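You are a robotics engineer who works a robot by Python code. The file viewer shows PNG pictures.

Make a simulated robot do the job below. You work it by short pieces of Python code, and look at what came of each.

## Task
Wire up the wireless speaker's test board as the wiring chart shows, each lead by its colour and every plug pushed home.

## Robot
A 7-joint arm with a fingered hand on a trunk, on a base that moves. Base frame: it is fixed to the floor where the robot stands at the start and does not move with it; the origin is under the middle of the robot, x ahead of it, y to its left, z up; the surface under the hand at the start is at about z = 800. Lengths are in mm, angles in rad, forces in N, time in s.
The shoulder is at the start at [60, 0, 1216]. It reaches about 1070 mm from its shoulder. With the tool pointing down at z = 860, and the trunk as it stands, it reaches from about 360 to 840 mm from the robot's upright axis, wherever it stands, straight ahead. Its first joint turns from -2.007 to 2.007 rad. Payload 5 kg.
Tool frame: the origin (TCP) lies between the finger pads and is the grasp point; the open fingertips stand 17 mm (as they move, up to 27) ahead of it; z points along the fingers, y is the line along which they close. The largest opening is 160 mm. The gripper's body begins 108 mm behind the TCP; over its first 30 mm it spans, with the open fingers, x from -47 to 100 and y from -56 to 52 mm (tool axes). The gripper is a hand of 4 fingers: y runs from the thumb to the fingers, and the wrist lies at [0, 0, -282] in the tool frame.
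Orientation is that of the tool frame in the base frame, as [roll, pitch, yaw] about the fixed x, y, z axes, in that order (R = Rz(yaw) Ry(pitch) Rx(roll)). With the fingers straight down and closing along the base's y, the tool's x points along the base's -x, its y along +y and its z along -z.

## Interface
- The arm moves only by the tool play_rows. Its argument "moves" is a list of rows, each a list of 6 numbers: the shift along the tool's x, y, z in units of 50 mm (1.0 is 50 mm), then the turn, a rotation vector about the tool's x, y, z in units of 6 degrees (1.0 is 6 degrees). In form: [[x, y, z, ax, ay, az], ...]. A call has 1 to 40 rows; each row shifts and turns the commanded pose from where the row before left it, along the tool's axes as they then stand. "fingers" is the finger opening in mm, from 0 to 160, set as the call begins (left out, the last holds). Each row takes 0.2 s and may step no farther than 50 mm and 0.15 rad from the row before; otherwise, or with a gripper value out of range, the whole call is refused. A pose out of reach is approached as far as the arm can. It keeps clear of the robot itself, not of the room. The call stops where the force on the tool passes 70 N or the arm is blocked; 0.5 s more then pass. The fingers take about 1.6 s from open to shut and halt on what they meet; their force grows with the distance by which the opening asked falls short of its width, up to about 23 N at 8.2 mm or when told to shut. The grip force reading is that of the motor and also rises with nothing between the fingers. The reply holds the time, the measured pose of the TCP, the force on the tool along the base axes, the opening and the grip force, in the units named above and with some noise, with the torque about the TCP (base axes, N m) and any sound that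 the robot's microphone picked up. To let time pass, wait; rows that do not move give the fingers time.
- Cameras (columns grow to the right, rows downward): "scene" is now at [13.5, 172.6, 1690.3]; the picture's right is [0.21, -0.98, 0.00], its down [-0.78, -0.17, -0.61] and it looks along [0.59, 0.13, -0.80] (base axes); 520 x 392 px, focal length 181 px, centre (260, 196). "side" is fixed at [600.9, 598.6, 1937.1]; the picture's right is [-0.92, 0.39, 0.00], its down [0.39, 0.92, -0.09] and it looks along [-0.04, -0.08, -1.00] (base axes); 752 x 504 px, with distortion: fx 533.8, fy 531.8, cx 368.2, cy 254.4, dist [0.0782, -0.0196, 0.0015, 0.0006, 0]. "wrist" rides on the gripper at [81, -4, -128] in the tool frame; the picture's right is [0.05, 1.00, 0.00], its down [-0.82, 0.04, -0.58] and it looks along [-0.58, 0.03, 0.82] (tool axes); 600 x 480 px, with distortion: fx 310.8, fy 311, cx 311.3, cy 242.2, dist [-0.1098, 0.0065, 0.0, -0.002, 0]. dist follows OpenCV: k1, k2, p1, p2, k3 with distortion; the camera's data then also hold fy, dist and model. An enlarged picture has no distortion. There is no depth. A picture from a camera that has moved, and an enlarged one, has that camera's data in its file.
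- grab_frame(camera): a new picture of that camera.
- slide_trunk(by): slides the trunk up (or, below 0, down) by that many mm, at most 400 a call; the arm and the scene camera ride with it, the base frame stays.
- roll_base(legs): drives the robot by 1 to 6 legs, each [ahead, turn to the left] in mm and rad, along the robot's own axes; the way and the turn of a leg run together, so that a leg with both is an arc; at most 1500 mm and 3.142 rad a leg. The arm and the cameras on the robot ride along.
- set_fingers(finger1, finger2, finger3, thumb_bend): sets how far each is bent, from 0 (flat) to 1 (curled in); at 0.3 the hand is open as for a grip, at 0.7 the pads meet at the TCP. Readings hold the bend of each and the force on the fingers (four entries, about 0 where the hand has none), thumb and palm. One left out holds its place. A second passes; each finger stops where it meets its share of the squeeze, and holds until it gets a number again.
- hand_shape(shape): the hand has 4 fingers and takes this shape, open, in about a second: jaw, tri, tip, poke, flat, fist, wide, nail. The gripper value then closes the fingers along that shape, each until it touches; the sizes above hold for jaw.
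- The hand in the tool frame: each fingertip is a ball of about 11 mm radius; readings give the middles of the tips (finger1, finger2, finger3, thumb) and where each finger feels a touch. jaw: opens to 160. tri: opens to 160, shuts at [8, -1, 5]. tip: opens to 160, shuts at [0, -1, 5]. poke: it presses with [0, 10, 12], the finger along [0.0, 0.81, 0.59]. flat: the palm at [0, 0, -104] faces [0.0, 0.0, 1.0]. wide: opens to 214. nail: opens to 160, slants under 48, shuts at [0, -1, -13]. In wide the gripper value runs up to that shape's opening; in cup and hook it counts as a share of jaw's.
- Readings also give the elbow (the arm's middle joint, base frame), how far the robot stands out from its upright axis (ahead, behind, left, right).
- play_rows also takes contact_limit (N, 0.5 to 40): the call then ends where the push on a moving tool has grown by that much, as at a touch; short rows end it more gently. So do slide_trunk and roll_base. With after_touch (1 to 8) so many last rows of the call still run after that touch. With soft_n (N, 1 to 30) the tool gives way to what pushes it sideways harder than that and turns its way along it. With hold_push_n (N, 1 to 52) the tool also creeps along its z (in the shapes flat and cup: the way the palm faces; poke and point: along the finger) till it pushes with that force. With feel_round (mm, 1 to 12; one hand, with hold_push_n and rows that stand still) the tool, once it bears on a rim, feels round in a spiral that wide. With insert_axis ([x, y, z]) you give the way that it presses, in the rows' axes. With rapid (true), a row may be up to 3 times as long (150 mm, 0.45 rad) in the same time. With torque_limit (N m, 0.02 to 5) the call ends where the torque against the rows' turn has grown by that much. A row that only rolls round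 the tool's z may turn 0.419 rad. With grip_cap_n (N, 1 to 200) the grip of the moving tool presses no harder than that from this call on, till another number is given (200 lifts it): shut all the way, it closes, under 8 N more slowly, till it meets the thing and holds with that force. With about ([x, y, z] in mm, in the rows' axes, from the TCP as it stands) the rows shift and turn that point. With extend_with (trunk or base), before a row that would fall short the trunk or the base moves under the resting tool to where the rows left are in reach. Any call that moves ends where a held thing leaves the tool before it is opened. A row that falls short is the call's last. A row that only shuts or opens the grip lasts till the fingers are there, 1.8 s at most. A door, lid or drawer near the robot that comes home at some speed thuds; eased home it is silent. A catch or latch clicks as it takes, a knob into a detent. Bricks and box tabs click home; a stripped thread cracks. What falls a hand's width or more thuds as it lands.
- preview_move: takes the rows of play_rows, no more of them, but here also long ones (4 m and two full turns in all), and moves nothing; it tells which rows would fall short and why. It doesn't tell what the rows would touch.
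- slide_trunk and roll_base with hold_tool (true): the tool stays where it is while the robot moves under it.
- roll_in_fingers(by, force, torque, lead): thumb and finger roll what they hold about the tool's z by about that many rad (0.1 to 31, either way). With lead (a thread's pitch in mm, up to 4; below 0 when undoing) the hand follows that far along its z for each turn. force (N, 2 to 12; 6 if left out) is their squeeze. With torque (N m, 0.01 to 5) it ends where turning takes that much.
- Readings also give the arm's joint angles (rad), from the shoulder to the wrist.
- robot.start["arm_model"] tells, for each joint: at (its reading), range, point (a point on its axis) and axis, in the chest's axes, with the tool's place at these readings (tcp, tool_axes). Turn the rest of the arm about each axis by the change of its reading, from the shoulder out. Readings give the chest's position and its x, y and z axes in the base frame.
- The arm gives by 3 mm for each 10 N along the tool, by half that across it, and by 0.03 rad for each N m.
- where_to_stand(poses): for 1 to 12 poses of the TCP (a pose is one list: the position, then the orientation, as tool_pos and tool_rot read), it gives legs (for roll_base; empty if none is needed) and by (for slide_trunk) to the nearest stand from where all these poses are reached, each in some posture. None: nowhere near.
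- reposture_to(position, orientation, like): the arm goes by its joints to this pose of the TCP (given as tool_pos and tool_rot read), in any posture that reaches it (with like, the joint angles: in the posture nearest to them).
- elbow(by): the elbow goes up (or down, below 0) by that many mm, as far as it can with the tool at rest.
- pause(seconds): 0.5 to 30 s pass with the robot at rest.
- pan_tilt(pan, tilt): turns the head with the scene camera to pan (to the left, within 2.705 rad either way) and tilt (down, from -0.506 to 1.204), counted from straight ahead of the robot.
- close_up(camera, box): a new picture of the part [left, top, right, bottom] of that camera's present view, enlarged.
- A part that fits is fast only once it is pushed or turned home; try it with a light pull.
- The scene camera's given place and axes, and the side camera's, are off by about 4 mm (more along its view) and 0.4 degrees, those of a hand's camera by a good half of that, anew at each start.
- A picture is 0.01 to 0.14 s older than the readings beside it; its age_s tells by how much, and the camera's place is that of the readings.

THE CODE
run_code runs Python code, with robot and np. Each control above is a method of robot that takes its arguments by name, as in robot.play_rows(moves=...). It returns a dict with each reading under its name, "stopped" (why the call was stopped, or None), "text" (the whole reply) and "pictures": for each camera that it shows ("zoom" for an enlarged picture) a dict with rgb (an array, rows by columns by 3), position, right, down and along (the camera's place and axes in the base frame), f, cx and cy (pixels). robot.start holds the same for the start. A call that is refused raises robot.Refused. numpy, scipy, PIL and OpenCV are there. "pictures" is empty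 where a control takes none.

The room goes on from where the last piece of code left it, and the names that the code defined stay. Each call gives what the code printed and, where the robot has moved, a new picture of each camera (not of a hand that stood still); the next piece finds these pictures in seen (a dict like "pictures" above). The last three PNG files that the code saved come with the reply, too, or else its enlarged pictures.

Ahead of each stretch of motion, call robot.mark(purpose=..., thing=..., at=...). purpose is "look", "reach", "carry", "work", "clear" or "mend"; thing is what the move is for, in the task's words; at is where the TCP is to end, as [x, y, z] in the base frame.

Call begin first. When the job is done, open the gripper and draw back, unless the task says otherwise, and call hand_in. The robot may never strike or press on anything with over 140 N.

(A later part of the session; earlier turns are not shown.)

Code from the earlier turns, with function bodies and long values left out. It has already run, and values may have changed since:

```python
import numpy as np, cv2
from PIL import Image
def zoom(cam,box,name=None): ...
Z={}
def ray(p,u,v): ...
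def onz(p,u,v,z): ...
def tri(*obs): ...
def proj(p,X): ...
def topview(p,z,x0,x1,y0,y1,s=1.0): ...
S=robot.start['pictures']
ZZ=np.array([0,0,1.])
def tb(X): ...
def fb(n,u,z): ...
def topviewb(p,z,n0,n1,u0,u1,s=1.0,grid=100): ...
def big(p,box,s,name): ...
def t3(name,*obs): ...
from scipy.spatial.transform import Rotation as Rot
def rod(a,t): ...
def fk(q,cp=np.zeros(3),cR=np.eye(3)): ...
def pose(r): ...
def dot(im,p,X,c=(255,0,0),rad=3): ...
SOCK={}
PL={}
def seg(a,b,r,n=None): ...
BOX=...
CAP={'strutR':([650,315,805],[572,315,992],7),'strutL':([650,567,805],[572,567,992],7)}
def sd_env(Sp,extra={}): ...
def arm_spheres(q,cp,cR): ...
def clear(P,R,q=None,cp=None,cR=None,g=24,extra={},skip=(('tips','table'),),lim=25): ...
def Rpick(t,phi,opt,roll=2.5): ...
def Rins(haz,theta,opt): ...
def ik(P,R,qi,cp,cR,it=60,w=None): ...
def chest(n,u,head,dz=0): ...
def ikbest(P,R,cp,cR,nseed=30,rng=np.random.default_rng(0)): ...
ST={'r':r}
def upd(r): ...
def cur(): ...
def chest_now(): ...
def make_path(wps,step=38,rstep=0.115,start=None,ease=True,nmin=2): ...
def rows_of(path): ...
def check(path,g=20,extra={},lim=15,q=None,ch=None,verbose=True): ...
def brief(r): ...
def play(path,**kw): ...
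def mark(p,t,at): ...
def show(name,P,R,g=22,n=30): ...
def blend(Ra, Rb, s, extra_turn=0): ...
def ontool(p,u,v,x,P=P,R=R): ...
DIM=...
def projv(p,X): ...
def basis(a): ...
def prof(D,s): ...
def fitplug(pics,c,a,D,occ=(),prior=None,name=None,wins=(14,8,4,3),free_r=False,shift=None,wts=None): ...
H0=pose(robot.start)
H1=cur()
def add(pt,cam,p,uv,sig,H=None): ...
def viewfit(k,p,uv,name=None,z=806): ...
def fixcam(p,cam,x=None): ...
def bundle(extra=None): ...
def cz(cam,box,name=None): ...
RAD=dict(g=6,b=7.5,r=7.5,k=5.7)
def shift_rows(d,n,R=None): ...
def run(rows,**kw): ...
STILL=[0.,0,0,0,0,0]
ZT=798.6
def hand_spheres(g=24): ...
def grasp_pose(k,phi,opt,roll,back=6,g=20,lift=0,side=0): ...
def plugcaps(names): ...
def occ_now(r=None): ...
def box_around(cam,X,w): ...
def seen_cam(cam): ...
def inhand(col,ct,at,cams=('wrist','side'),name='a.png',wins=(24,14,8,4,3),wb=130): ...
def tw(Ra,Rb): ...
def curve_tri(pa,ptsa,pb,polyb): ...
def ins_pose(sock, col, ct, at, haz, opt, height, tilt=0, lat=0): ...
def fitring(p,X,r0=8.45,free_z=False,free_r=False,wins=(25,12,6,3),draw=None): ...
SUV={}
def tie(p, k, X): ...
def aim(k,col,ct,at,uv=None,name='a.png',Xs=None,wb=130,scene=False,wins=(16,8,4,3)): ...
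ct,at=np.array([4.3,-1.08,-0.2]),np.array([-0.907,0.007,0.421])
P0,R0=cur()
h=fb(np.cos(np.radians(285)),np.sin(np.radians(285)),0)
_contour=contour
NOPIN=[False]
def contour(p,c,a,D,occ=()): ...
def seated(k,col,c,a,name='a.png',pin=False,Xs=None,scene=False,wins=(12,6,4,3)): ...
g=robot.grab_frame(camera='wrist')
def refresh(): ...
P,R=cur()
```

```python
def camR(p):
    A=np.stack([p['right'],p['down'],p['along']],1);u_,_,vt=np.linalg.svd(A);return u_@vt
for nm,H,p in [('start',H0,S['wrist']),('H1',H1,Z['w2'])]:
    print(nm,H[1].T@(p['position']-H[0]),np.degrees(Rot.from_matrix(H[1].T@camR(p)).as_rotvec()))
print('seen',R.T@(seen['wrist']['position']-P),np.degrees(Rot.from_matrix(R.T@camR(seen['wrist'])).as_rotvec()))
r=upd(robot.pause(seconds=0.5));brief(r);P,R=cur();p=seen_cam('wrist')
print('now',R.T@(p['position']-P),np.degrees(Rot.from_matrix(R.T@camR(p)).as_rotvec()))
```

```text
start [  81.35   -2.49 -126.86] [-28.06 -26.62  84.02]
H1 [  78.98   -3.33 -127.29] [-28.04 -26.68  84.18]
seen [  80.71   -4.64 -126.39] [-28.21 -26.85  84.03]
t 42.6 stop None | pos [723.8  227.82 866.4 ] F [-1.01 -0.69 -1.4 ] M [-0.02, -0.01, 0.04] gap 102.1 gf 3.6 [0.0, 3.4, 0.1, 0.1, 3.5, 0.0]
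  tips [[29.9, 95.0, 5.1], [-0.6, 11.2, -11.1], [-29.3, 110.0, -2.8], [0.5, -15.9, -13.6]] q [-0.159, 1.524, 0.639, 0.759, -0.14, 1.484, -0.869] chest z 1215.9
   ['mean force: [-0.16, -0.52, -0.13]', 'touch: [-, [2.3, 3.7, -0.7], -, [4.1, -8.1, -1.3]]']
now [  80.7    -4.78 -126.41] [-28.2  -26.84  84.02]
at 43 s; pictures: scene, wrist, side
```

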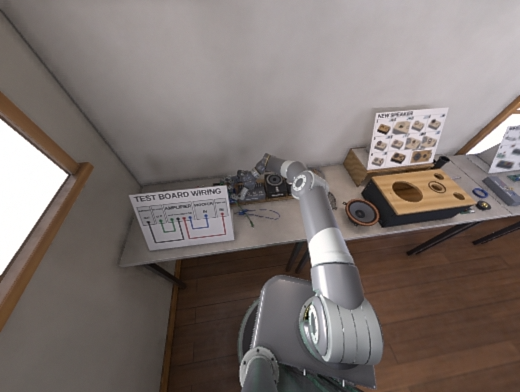

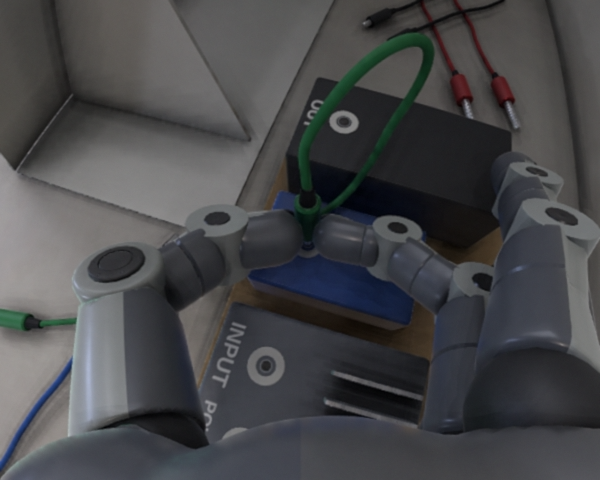

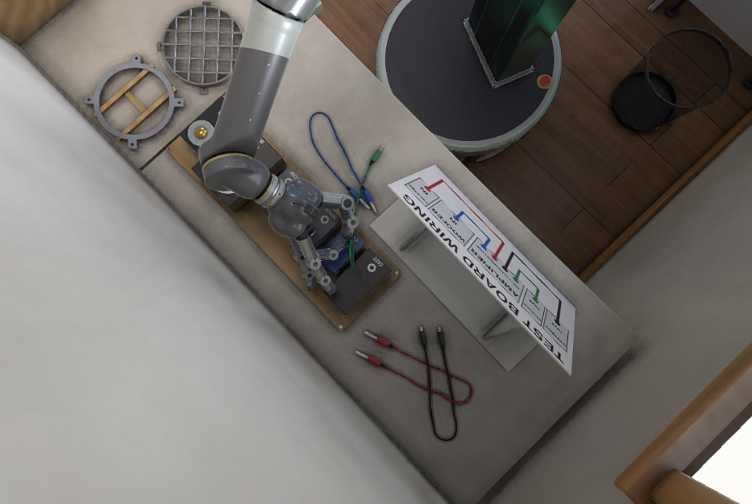

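```python
for k in ('INPUT','BAT'):
    p=cz('wrist',box_around('wrist',SOCK[k],110));X,rr,n,e=fitring(p,SOCK[k],r0=8.45 if k=='INPUT' else 8.48,free_z=True);print(k,tb(X),n,e)
q=np.array(ST['r']['joint angles']);pp,RR,_,_=fk(q,*chest_now());print(tb(pp),tb(cur()[0]))
```

```text
INPUT [721.78 160.02 855.  ] 72 0.25089225985052394
BAT [721.22 298.35 861.95] 72 0.2258656482471147
[722.51 226.63 865.24] [723.8  227.82 866.4 ]
at 43 s; pictures: 146_zoom.png, 148_zoom.png
```

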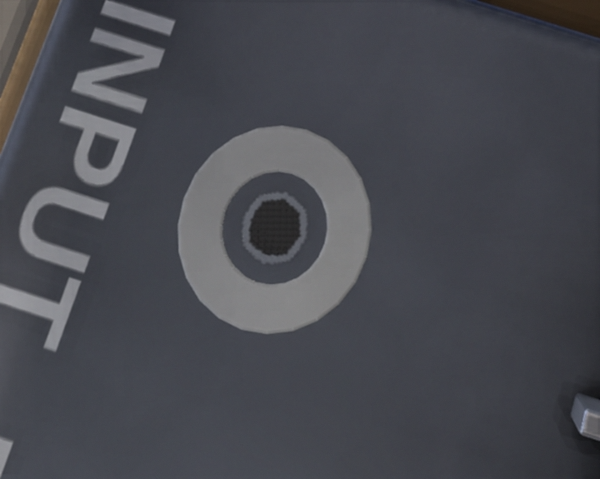

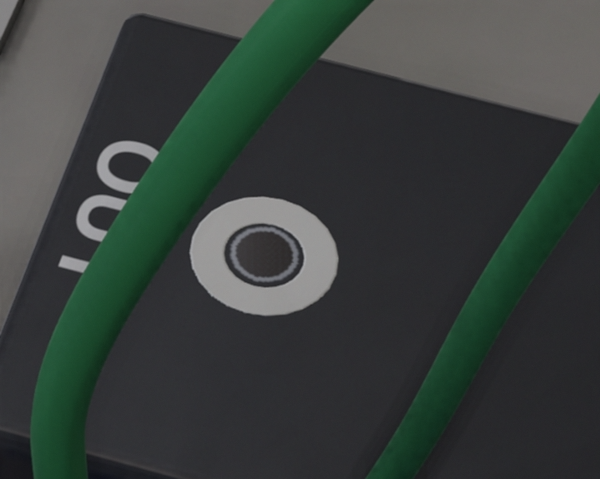

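```python
RCT=Rot.from_rotvec(np.radians([-28.1,-26.72,84.06])).as_matrix();PCT=np.array([80.6,-3.4,-126.9])
def camtool():
    p=seen_cam('wrist');R=camR(p)@RCT.T;return p['position']-R@PCT,R
def occ_now(r=None):
    P,R=camtool();t=np.array(ST['r']['fingertips']);o=[]
    for s in np.linspace(0,1,6):
        o.append((P+R@(t[1]+s*np.array([0,25,-8.5])),11.3));o.append((P+R@(t[3]+s*np.array([0,-22,-4.7])),12.6))
    o.append((P+R@(t[1]+[0,-4,9]),5));o.append((P+R@(t[3]+[0,6,9]),5))
    return o
def seated(k,col,ct,at,Xs,name='a.png',pin=False,scene=False,wins=(16,8,4,3),inhole=True):
    NOPIN[0]=not pin
    P,R=camtool();c=P+R@ct;a=R@at
    w=cz('wrist',box_around('wrist',c,130));s,off=tie(cz('side',box_around('side',c,120)),k,Xs);pics=[w,s];sh=[0,0.3]
    if scene: pics.append(cz('scene',box_around('scene',c,85)));sh.append(2.5)
    c0=c.copy()
    def pr(c,a):
        X=c+a*(Xs[2]-c[2])/a[2];return np.r_[(c-c0)*0.05,(X-Xs)[:2]*(2 if inhole else 0)]
    c,a=fitplug(pics,c,a,DIM[col],occ=occ_now(),name=name,wins=wins,shift=sh,prior=pr);NOPIN[0]=False
    tip=c+a*(14+DIM[col]['pl']);ct,at=R.T@(c-P),R.T@a
    print('tip - socket',tb(tip-Xs),'tilt deg',np.degrees(tb(a)[:2]),'in hand',ct,np.round(at,3).tolist(),'theta %.1f'%np.degrees(np.arctan2(abs(at[0]),at[2])))
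    return ct,at,tip
Xs=fb(723.66-2.1,226.83-0.6,844.65-1.0)
ct,at,tip=seated('REC','g',np.array([5.5,-1.6,-1.0]),np.array([-0.895,0.03,0.44]),Xs)
```

```text
fit c [720.03 228.84 870.01] a [0.063, -0.093, -0.994] r 5.97 n 85 med res 0.42 shift [[8.621638683606211e-05, 7.033855839242647e-05], [0.29231709937201883, -0.12048432105507399]]
tip - socket [ 0.22  0.   -1.46] tilt deg [ 3.58 -5.35] in hand [ 4.29 -2.02 -0.69] [-0.881, 0.044, 0.471] theta 61.9
at 43 s; pictures: a.png
```

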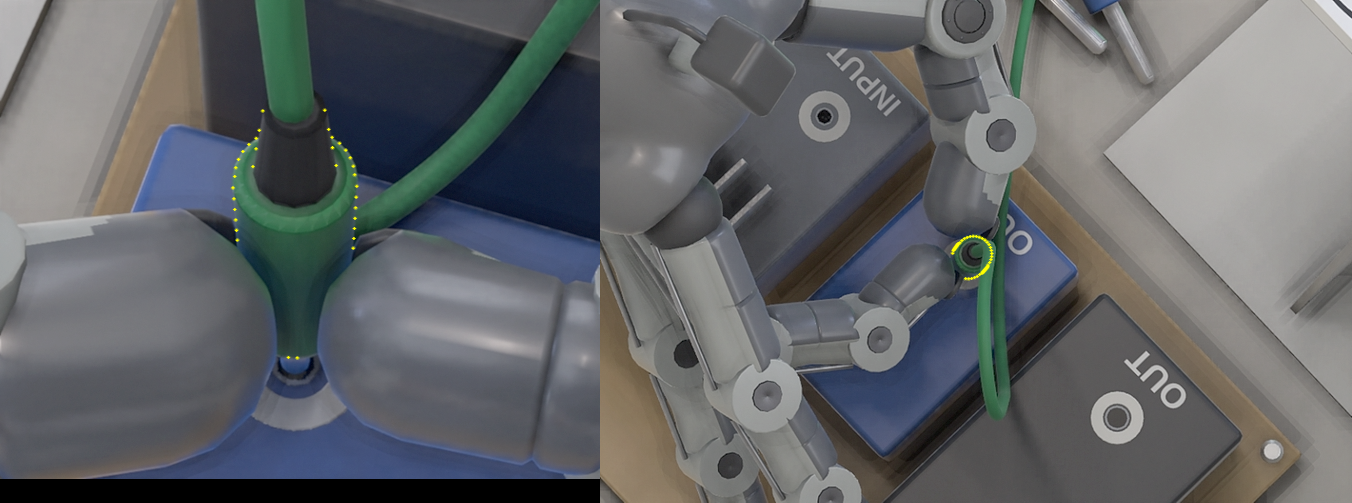

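```python
P0,R0=cur()
r=run(shift_rows(fb(1.9,-2.9,-1.5),4)+shift_rows(-ZZ*6,6),contact_limit=3.0);print('got',tb(cur()[0]-P0))
def ringref(k,k2,X2,Xk,r0=8.45):
    p=cz('wrist',box_around('wrist',X2,110));X,rr,n,e=fitring(p,X2,r0=r0,free_z=True);print('ref',k2,tb(X-X2),n,round(e,2));return Xk+X-X2
REF=dict(INPUT=fb(723.84,160.68,855.83),REC=fb(723.66,226.83,844.65),BAT=fb(723.55,298.86,863.21))
Xs=ringref('REC','INPUT',REF['INPUT'],REF['REC'])
ct,at,tip=seated('REC','g',ct,at,Xs)
```

```text
t 45.0 stop None | pos [726.28 225.61 858.9 ] F [-0.39  0.68  0.8 ] M [-0.02, 0.01, 0.03] gap 102.1 gf 3.7 [0.1, 3.2, 0.0, 0.0, 3.7, 0.0]
  tips [[29.9, 95.0, 5.1], [-0.6, 11.2, -11.1], [-29.3, 110.0, -2.8], [0.5, -15.9, -13.6]] q [-0.169, 1.546, 0.635, 0.721, -0.148, 1.504, -0.88] chest z 1215.9
   ['touch: [-, [3.3, 4.0, -1.9], -, [2.0, -8.0, -0.9]]', "joints allow a turn about the tool's z of: [4.189, -2.269]"]
got [ 2.48 -2.21 -7.5 ]
ref INPUT [-1.15 -1.26  0.51] 72 0.24
fit c [722.97 226.41 868.44] a [-0.011, -0.056, -0.998] r 5.97 n 89 med res 0.39 shift [[-9.492821056523834e-06, 4.920598211023971e-05], [0.06423839142713009, 0.07511323431370928]]
tip - socket [ 0.15 -0.74 -4.67] tilt deg [-0.62 -3.23] in hand [ 7.68 -2.11 -2.74] [-0.856, -0.018, 0.516] theta 58.9
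at 45 s; pictures: scene, wrist, side, a.png
```

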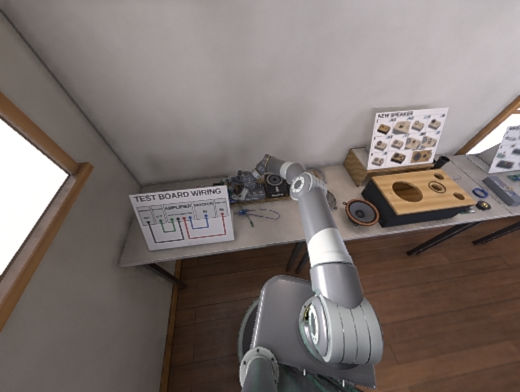

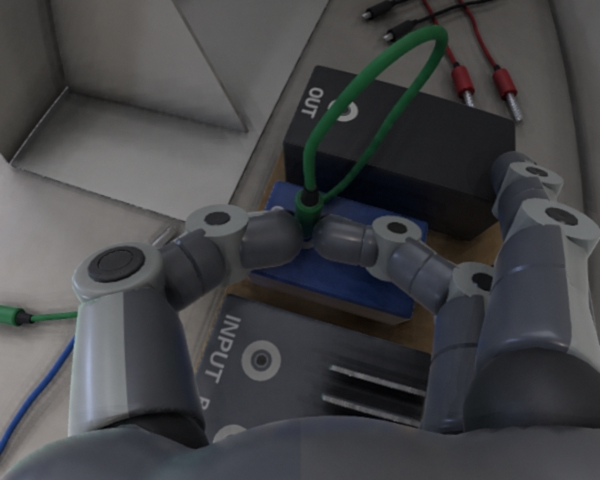

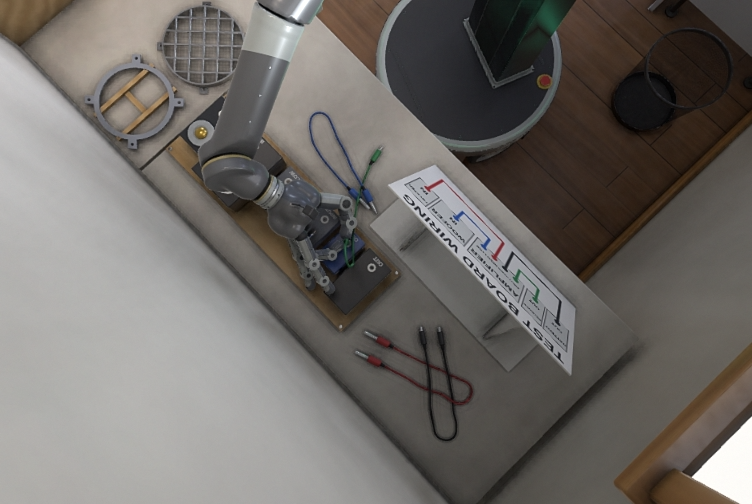

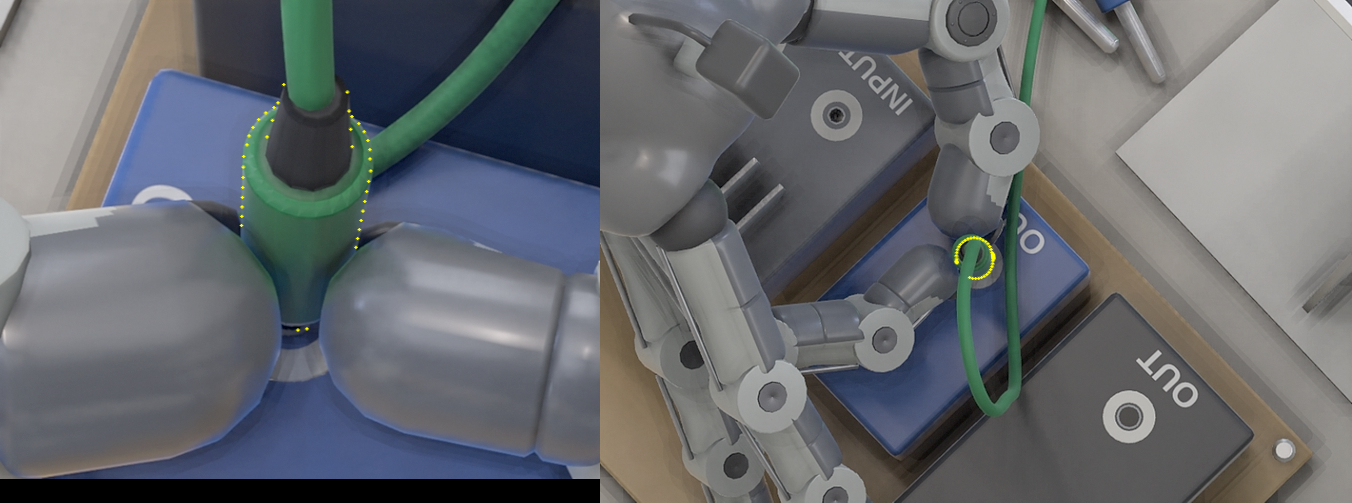

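```python
p=cz('scene',box_around('scene',SOCK['REC']+ZZ*15,40),'a.png');p=cz('wrist',box_around('wrist',Xs+ZZ*8,60),'b.png')
```

```text
at 45 s; pictures: a.png, b.png
```

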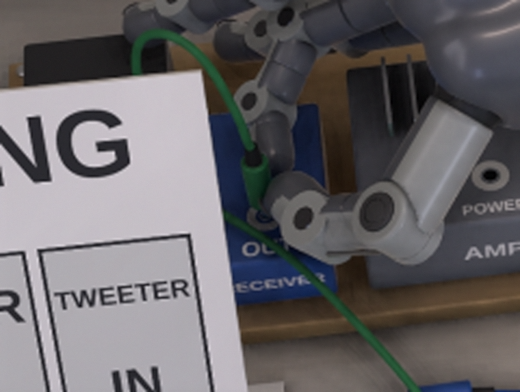

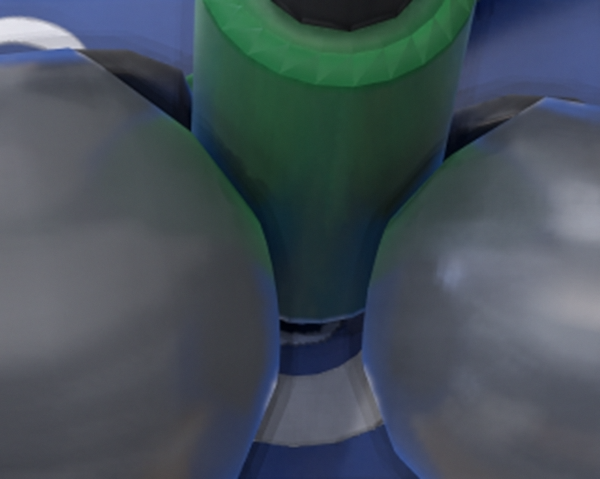

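```python
P0,R0=cur()
r=run([STILL]*3+shift_rows(fb(-0.2,-0.8,-4),5),contact_limit=6.0,grip_cap_n=10);print('got',tb(cur()[0]-P0))
Xs=ringref('REC','INPUT',REF['INPUT'],REF['REC'])
ct,at,tip=seated('REC','g',ct,at,Xs)
p=cz('wrist',box_around('wrist',Xs+ZZ*8,60),'b.png')
```

```text
t 47.2 stop None | pos [726.   224.86 854.5 ] F [0.39 0.18 0.4 ] M [-0.01, -0.01, 0.0] gap 87.2 gf 4.3 [0.1, 3.8, 0.3, 0.0, 3.8, 0.0]
  tips [[30.3, 78.7, 11.9], [-0.6, 11.2, -11.1], [-30.6, 108.7, -1.1], [0.5, -15.9, -13.6]] q [-0.169, 1.553, 0.634, 0.716, -0.148, 1.504, -0.885] chest z 1215.9
   ['touch: [-, [3.6, 3.1, -1.0], [-34.4, 49.8, -66.5], [4.0, -7.9, -2.2]]', "joints allow a turn about the tool's z of: [4.189, -2.269]"]
got [-0.28 -0.75 -4.4 ]
ref INPUT [-0.81 -1.26 -1.05] 71 0.25
fit c [722.75 224.34 868.69] a [-0.0, 0.05, -0.999] r 5.98 n 110 med res 0.24 shift [[-7.174980244232994e-05, 5.146747584536502e-06], [-0.06561776884909505, 0.16513052010867446]]
tip - socket [-0.11  0.16 -2.88] tilt deg [-0.01  2.85] in hand [12.03 -2.47 -6.68] [-0.8, 0.019, 0.6] theta 53.1
at 47 s; pictures: scene, wrist, side, a.png, b.png
```

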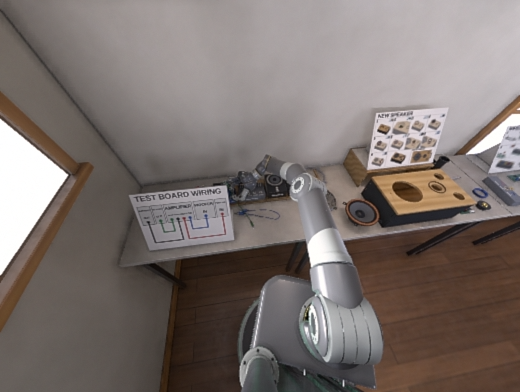

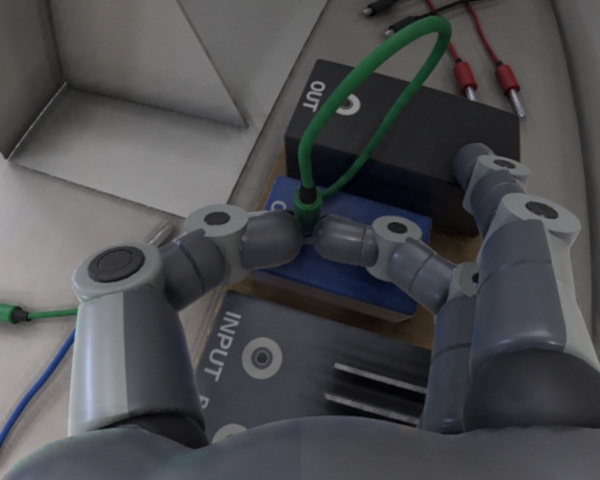

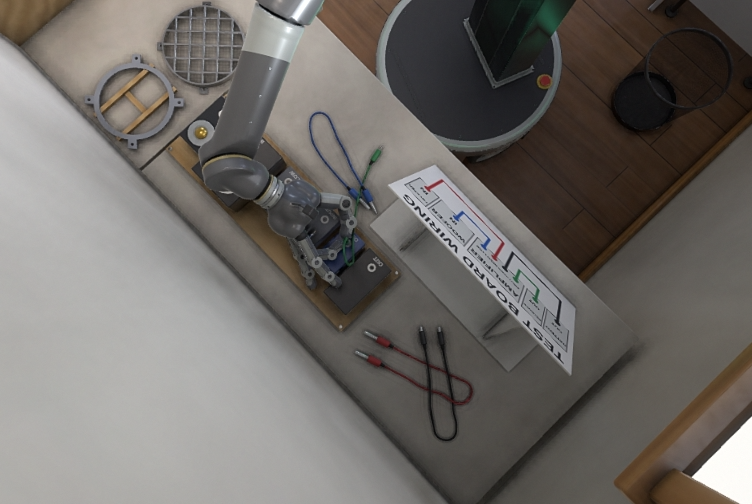

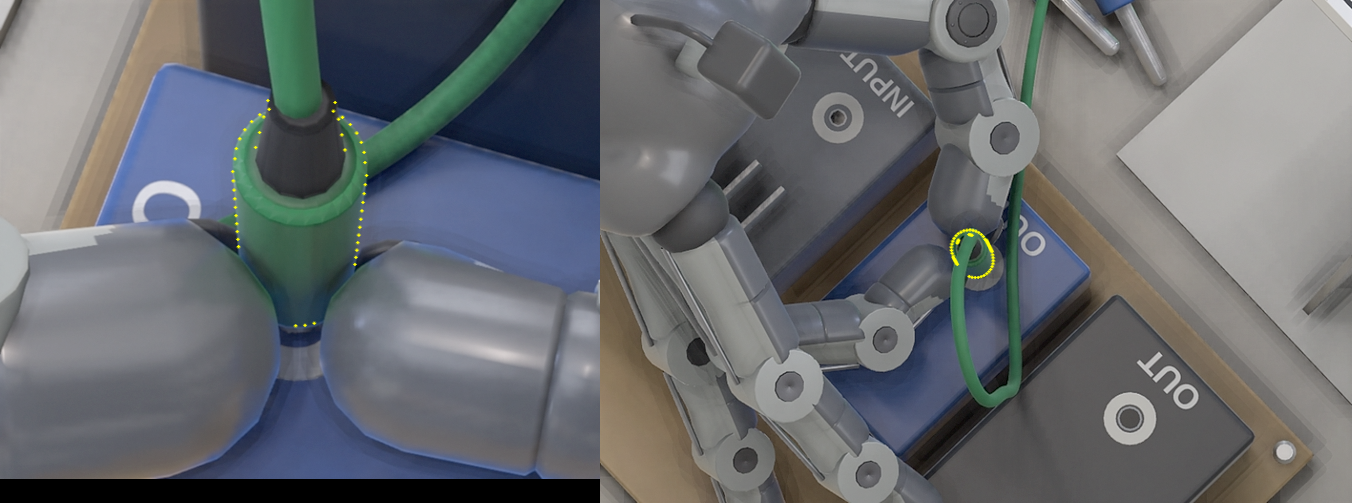

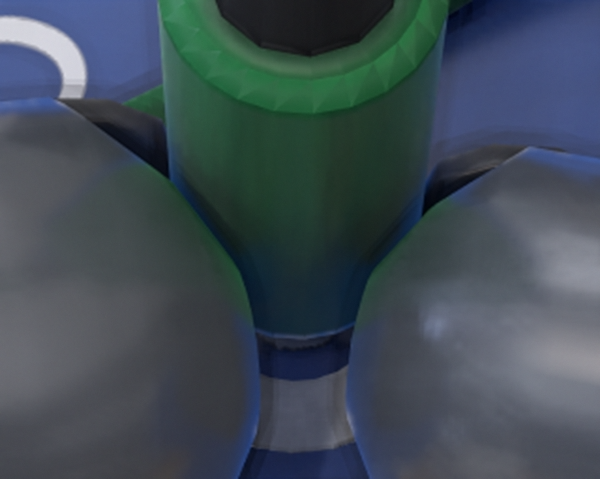

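```python
P0,R0=cur();piv=P0+R0@np.array([5,-2.3,-1.5])
Rr=rod(np.cross(h,ZZ),np.radians(7));R1=Rr@R0;P1=piv+Rr@(P0-piv)-0.8*h
r=play(make_path([(P1,R1)],step=3,rstep=0.04,ease=False),grip_cap_n=16)
r=upd(robot.set_fingers(finger2=0.85,thumb_bend=0.75));brief(r);print(r['bend'])
Xs=ringref('REC','INPUT',REF['INPUT'],REF['REC'])
ct,at,tip=seated('REC','g',np.array([11.5,-2.4,-7.8]),np.array([-0.755,0,0.656]),Xs)
```

```text
t 48.6 stop stopped in row 4: the held thing left the tool; the commanded pose is now the measured one | pos [728.28 223.26 857.  ] F [ 0.6  -0.97  0.5 ] M [0.1, -0.05, -0.02] gap 77.4 gf 1.2 [1.2, 0.0, 0.1, 0.0, 0.1, 0.0]
  tips [[30.4, 67.3, 15.1], [0.3, 8.0, -13.5], [-30.6, 108.7, -1.1], [-0.1, -14.1, -14.6]] q [-0.161, 1.478, 0.616, 0.824, -0.136, 1.381, -0.826] chest z 1215.8
   ['touch: [[23.7, 75.7, 23.7], -, -, -]', "joints allow a turn about the tool's z of: [4.189, -2.443]", 'stopped in row 4: the held thing left the tool; the commanded pose is now the measured one']
  err [ 2.33 -1.8   2.27] [ 2.49 -0.63 -0.45]
t 50.1 stop None | pos [727.51 224.61 859.2 ] F [ 0.78 -1.04  4.7 ] M [0.12, -0.05, -0.04] gap 60.4 gf 1.4 [2.4, 0.1, 0.0, 0.0, 0.0, 0.0]
  tips [[29.7, 58.1, 16.0], [-0.5, 10.4, -6.0], [-30.6, 108.7, -1.1], [-0.3, -8.2, -4.1]] q [-0.159, 1.477, 0.618, 0.827, -0.134, 1.379, -0.824] chest z 1216.0
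   ['mean force: [0.91, 0.23, 3.63]', 'touch: [[23.5, 65.0, 26.6], -, -, -]']
[0.44, 0.73, 0.15, 0.67]
ref INPUT [-2.18 -0.98 -0.75] 71 0.25
fit c [723.53 220.54 877.29] a [-0.059, 0.16, -0.985] r 5.95 n 59 med res 0.92 shift [[-2.138680200542351e-05, -3.4734490145441905e-06], [-0.04068193549270012, 0.08408541205811298]]
tip - socket [ 0.4  -0.82  5.8 ] tilt deg [-3.37  9.19] in hand [ 12.8   -2.85 -10.49] [-0.661, -0.027, 0.75] theta 41.4
at 51 s; pictures: scene, wrist, side, a.png
```

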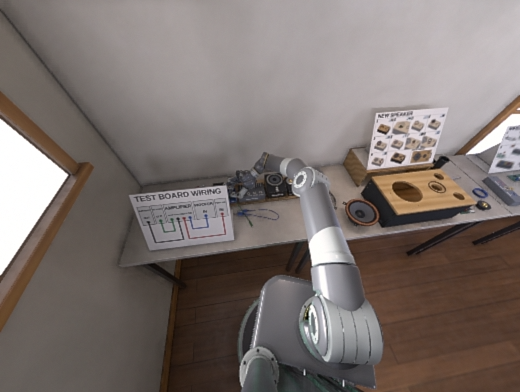

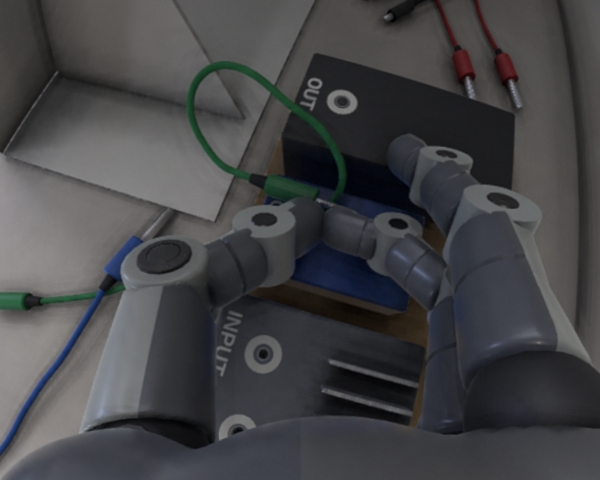

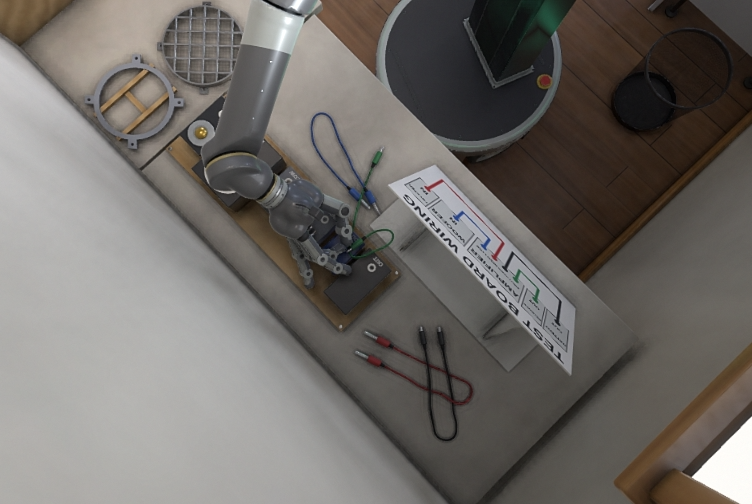

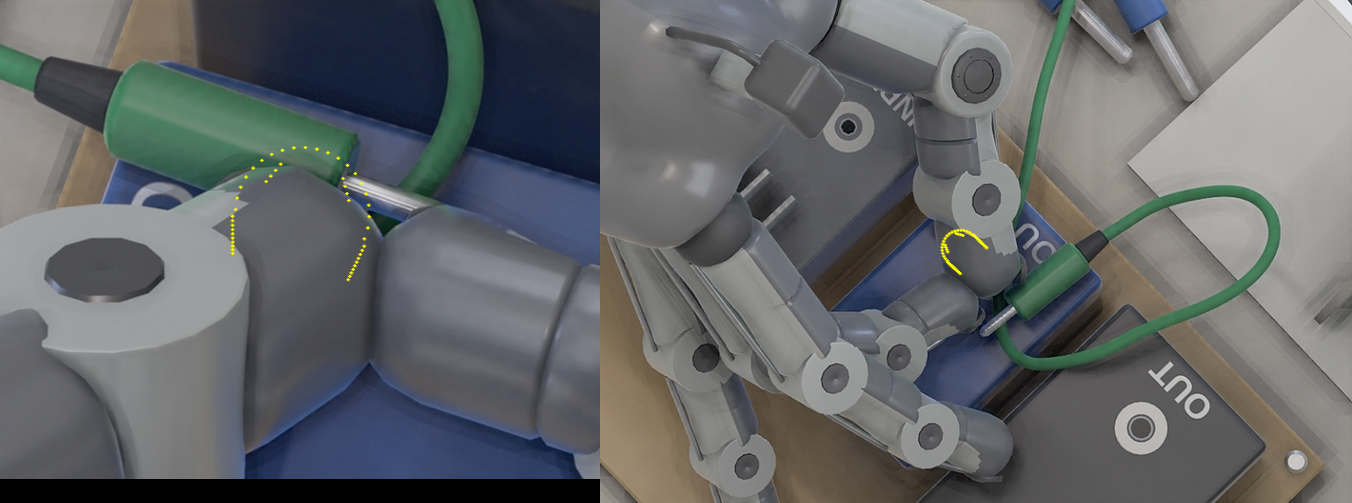

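```python
P0,R0=cur();mark('mend','green lead, first plug',P0+ZZ*70+h*45)
r=play(make_path([(P0+ZZ*15+h*8,R0),(P0+ZZ*70+h*45,R0)],step=18))
cz('side',[315,205,405,265],'a.png');cz('wrist',[160,40,440,264],'b.png');cz('scene',[215,175,295,235],'c.png');
```

```text
t 53.2 stop None | pos [739.48 179.73 927.5 ] F [-1.12  0.42 -0.1 ] M [0.01, 0.0, 0.02] gap 37.2 gf 0.0 [0.0, 0.1, 0.0, 0.0, 0.0, 0.0]
  tips [[30.2, 33.8, 16.3], [0.6, 14.2, -2.9], [-30.6, 108.7, -1.1], [0.1, -5.1, -0.9]] q [-0.106, 1.368, 0.606, 0.841, -0.171, 1.51, -0.84] chest z 1215.9
   ["joints allow a turn about the tool's z of: [4.363, -2.443]"]
  err [ 0.32 -1.42 -1.7 ] [-0.43  0.26 -0.13]
at 53 s; pictures: scene, wrist, side, a.png, b.png, c.png
```

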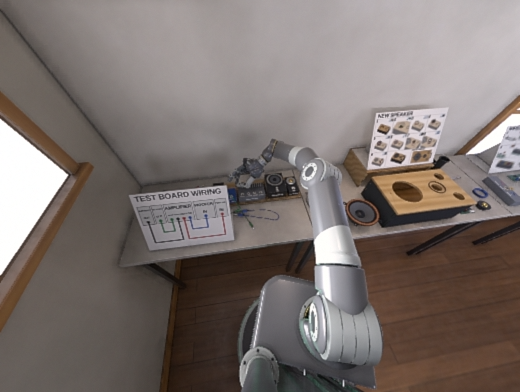

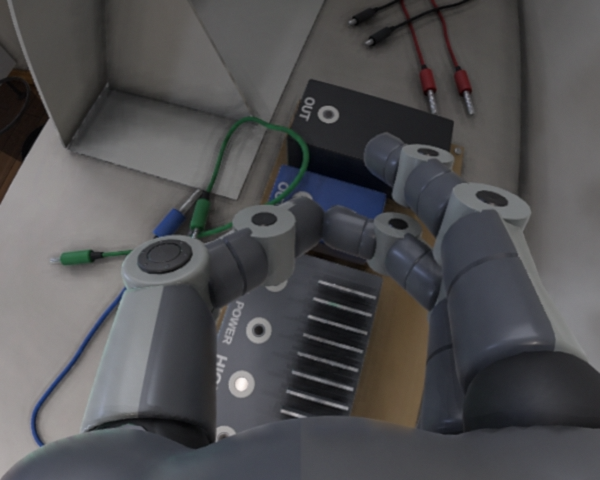

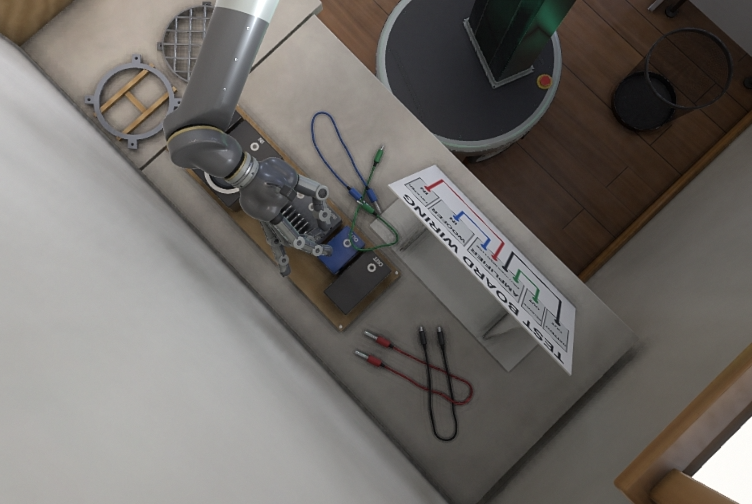

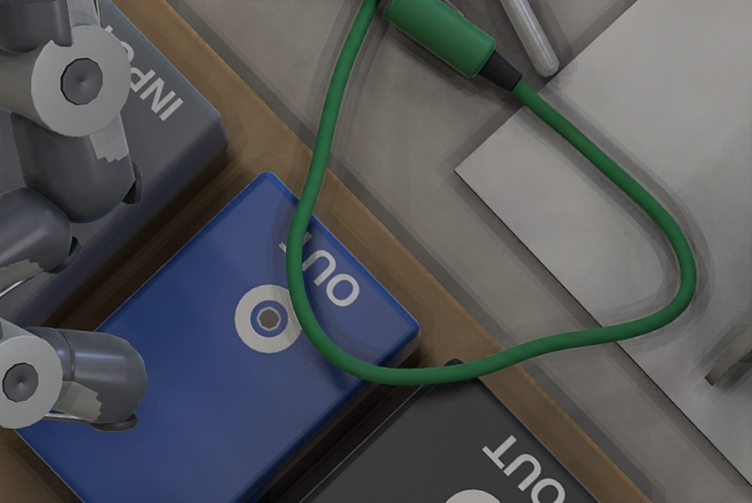

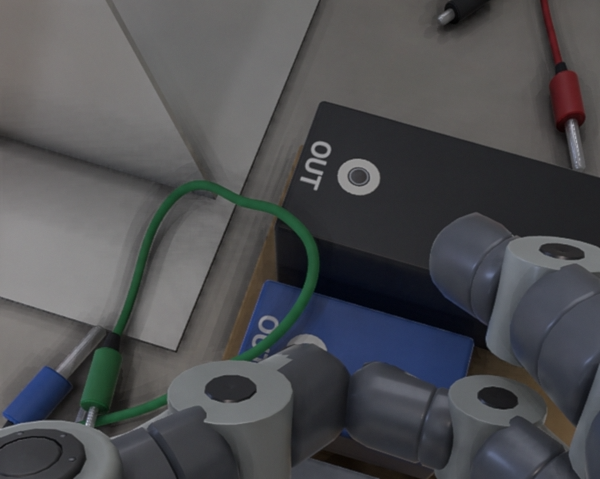

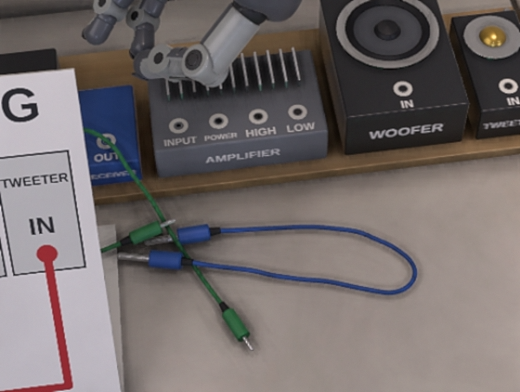

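```python
SOCK['REC']=fb(724.0,226.8,844.3)
for k in('LOW','HIGH','POWER','INPUT'): SOCK[k]=onz(fixcam(Z['amp'],'side'),*SUV[k],854.8)
A=cz('side',[320,165,410,225],'a.png');B=cz('scene',[225,195,285,240],'b.png')
Sd=cz('side',[280,90,440,270])
Image.fromarray(topviewb(Sd,805,400,800,-120,350,2.2,50)).save('c.png')
```

```text
at 53 s; pictures: a.png, b.png, c.png
```

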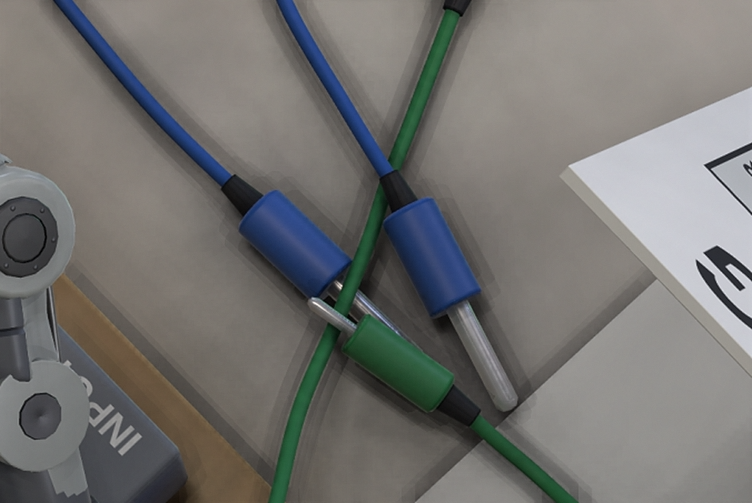

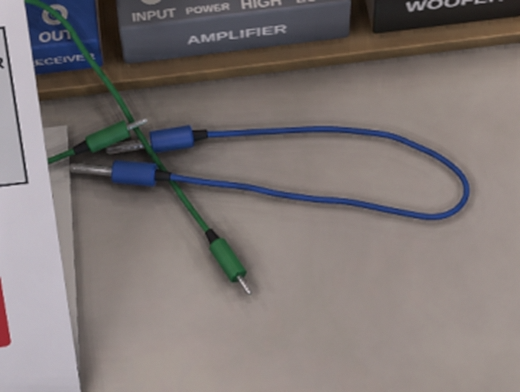

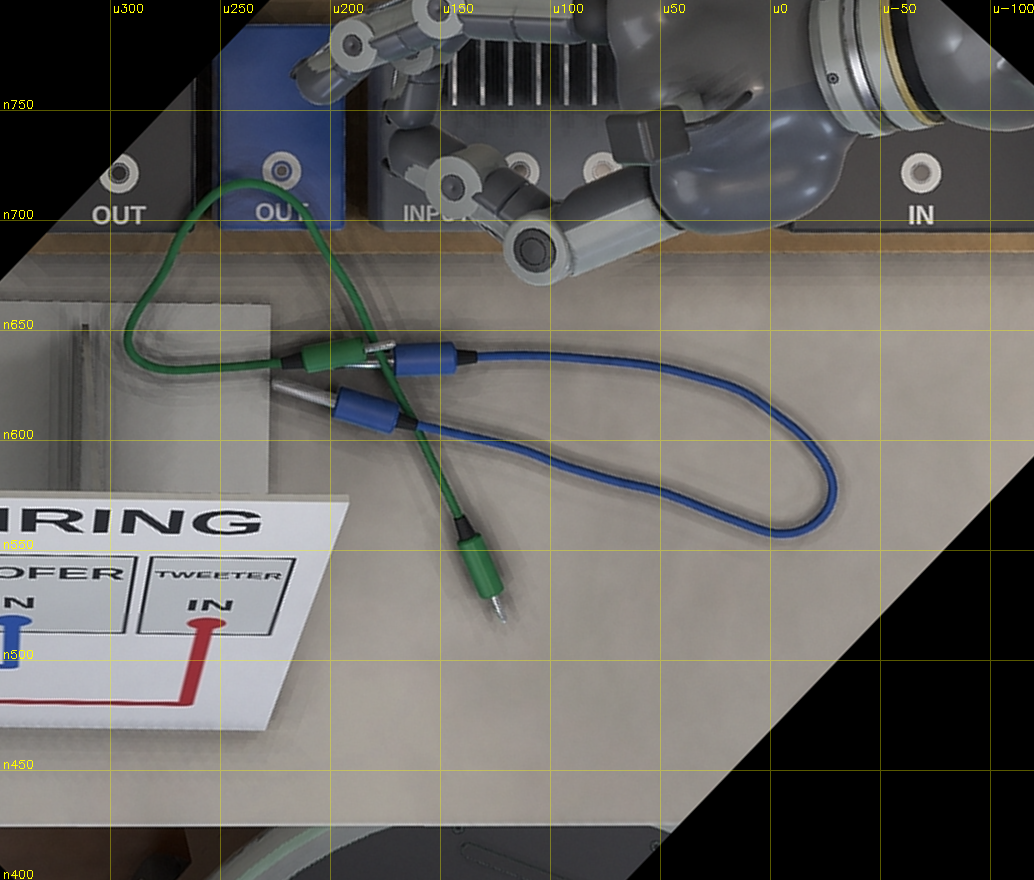

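```python
def flatfit(k,p,uv_tip,uv_rear,name=None,extra=(),z=None,wins=(10,6,4),free=False):
    z=ZT+RAD[k[0]] if z is None else z;D=DIM[k[0]]
    a=onz(p,*uv_tip,z)-onz(p,*uv_rear,z);a/=np.linalg.norm(a);c=onz(p,*uv_rear,z)+a*14
    pr=(lambda c,a:[(c[2]-z)*0.1,a[2]*3]) if free else (lambda c,a:[(c[2]-z)*10,a[2]*300])
    c,a=fitplug([p]+list(extra),c,a,D,prior=pr,name=name,wins=wins,shift=[0]+[3]*len(extra));PL[k]=dict(c=c,t=a)
    print(k,'az %.0f'%(np.degrees(np.arctan2(*tb(a)[[1,0]]))%360))
flatfit('b1',A,(408,335),(255,210),'a.png')
flatfit('b2',A,(507,407),(410,207))
flatfit('g1',A,(312,303),(443,396),z=ZT+10,extra=[B],free=True,name='b.png')
G=cz('side',[335,120,455,200])
uv=projv(G,[fb(518,122,805),fb(556,137,805)]);flatfit('g2',G,uv[0],uv[1],'c.png')
```

```text
fit c [636.77 158.19 806.1 ] a [-0.109, 0.994, 0.0] r 7.45 n 69 med res 0.60 shift 
b1 az 96
fit c [613.97 184.85 806.1 ] a [0.289, 0.957, -0.0] r 7.44 n 78 med res 0.23 shift 
b2 az 73
fit c [639.92 199.59 811.48] a [0.176, -0.984, 0.002] r 5.95 n 157 med res 0.27 shift [[6.143168079388978e-07, -1.4900414079456768e-06], [0.10614268164458848, -0.3799865337159327]]
g1 az 280
fit c [543.09 131.98 804.6 ] a [-0.915, -0.404, -0.0] r 5.95 n 78 med res 0.21 shift 
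g2 az 204
at 53 s; pictures: a.png, b.png, c.png
```

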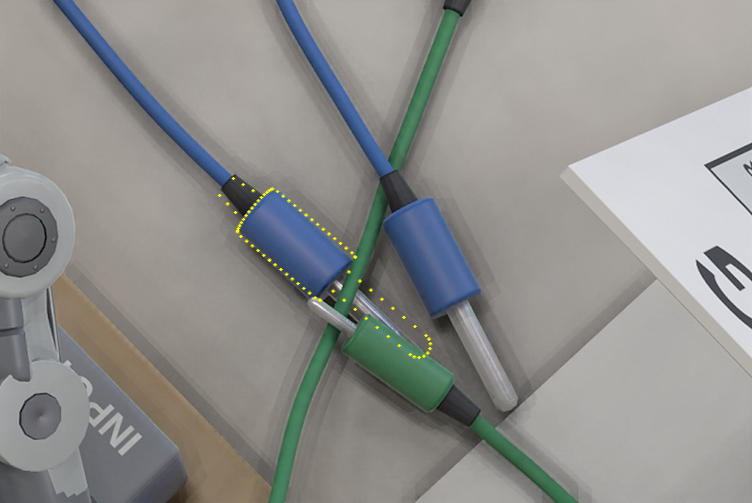

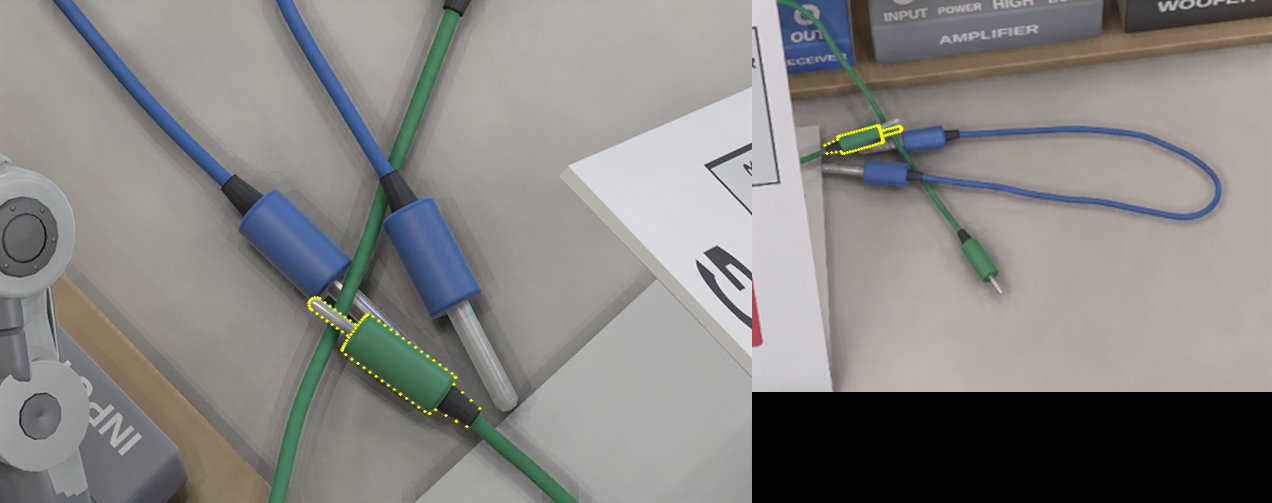

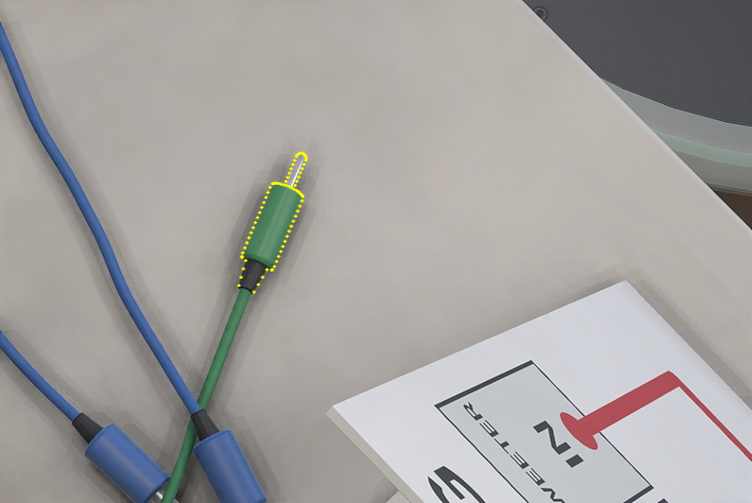

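```python
PL['b1']=dict(c=fb(637,158,806.1),t=fb(-0.015,1,0))
SH={'shape':'nail','idle':0.0}
_nail=hand_spheres
def idle_tip(s):
    return np.array([np.interp(s,[0,.15,.3,.45],[124.2,109,90,62]),np.interp(s,[0,.15,.3,.45],[-15,-1.5,8,16])])
def hand_spheres(g=24):
    H=_nail(g)
    if SH['shape']=='tip':
        y=g/2+10.3
        def knuckle(c,r): return [np.r_[c[0]+x,c[1]+(r-4)*np.cos(t),c[2]+(r-4)*np.sin(t),4] for x in(-8.5,0,8.5) for t in np.arange(8)*np.pi/4]
        H['tips']=[np.r_[0,y,6,11],np.r_[0,-y-2,4,12]]+[np.r_[x,y-1.4,19.5,0.5] for x in(-7.5,7.5)]+[np.r_[x,-y-5.2,18.8,0.5] for x in(-8,8)]
        H['dist']=seg([0,y+5,2],[0,y+19,-10],11)+seg([0,-y-5,-1],[0,-y-12,-14],12)
        H['knuck']=knuckle([0,y+19,-10],11)+knuckle([0,-y-12,-14],12)
        H['pinch']=seg([0,y+19,-10],[0,y+35,-47],11)+seg([0,y+35,-47],[0,36,-104],13)+seg([0,-y-12,-14],[0,-y-36,-44],12)+seg([0,-y-36,-44],[0,-40,-104],15)
    yt,zt=idle_tip(SH['idle']);e=np.array([yt-36,zt+104]);e/=np.linalg.norm(e);bow=np.array([e[1],-e[0]])*SH['idle']*45;mid=np.array([36,-104])+e*65+bow
    for k,x in(('f1',30),('f3',-30)): H[k]=[np.r_[x,yt,zt,11]]+seg([x,yt-e[0]*12,zt-e[1]*12],[x,*mid],12)+seg([x,*mid],[x,36,-104],13)
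    return H
def GPs(): return np.array([0,-1.7,-12.6]) if SH['shape']=='nail' else np.array([0,-0.7,5.0])
def arm_spheres(q,cp,cR):
    p,R,pts,axs=fk(q,cp,cR)
    return {'wrist':seg(pts[5]-axs[5]*15,pts[5]+axs[5]*15,62)+seg(pts[6],pts[5],46),'fore':seg(pts[5],pts[4],56)+seg(pts[4],pts[3],70),'upper':seg(pts[3],pts[1],75)}
for i,zz in enumerate(np.linspace(0,1,5)):
    for nm,u in(('sR',310.4),('sL',562.4)): CAP[f'{nm}{i}']=([654-180*zz,u,803],[576,u,990],4)
CAP.pop('strutR',None);CAP.pop('strutL',None)
BOX['bat']=([699,265.5,811],[828,330.5,863.2]);BOX['rec']=([699,200,811],[787,254,844.5]);BOX['amp']=([699,30,811],[797,184.5,855]);BOX['fins']=([753,44,854],[794,165.5,864.3]);BOX['board'][1][2]=811
ims=[]
for cam,box in(('side',[150,60,330,240]),('scene',[220,120,340,210])):
    p=cz(cam,box);im=p['rgb'].copy();A_=arm_spheres(np.array(ST['r']['joint angles']),*chest_now())
    for s in A_['wrist']+A_['fore'][:3]:
        uv=proj(p,s[:3]);cv2.circle(im,(int(uv[0]),int(uv[1])),int(s[3]*p['f']/((s[:3]-p['position'])@p['along'])),(255,0,0),1)
    ims.append(im)
Image.fromarray(ims[0]).save('a.png');Image.fromarray(ims[1]).save('b.png')
```

```text
at 53 s; pictures: a.png, b.png
```

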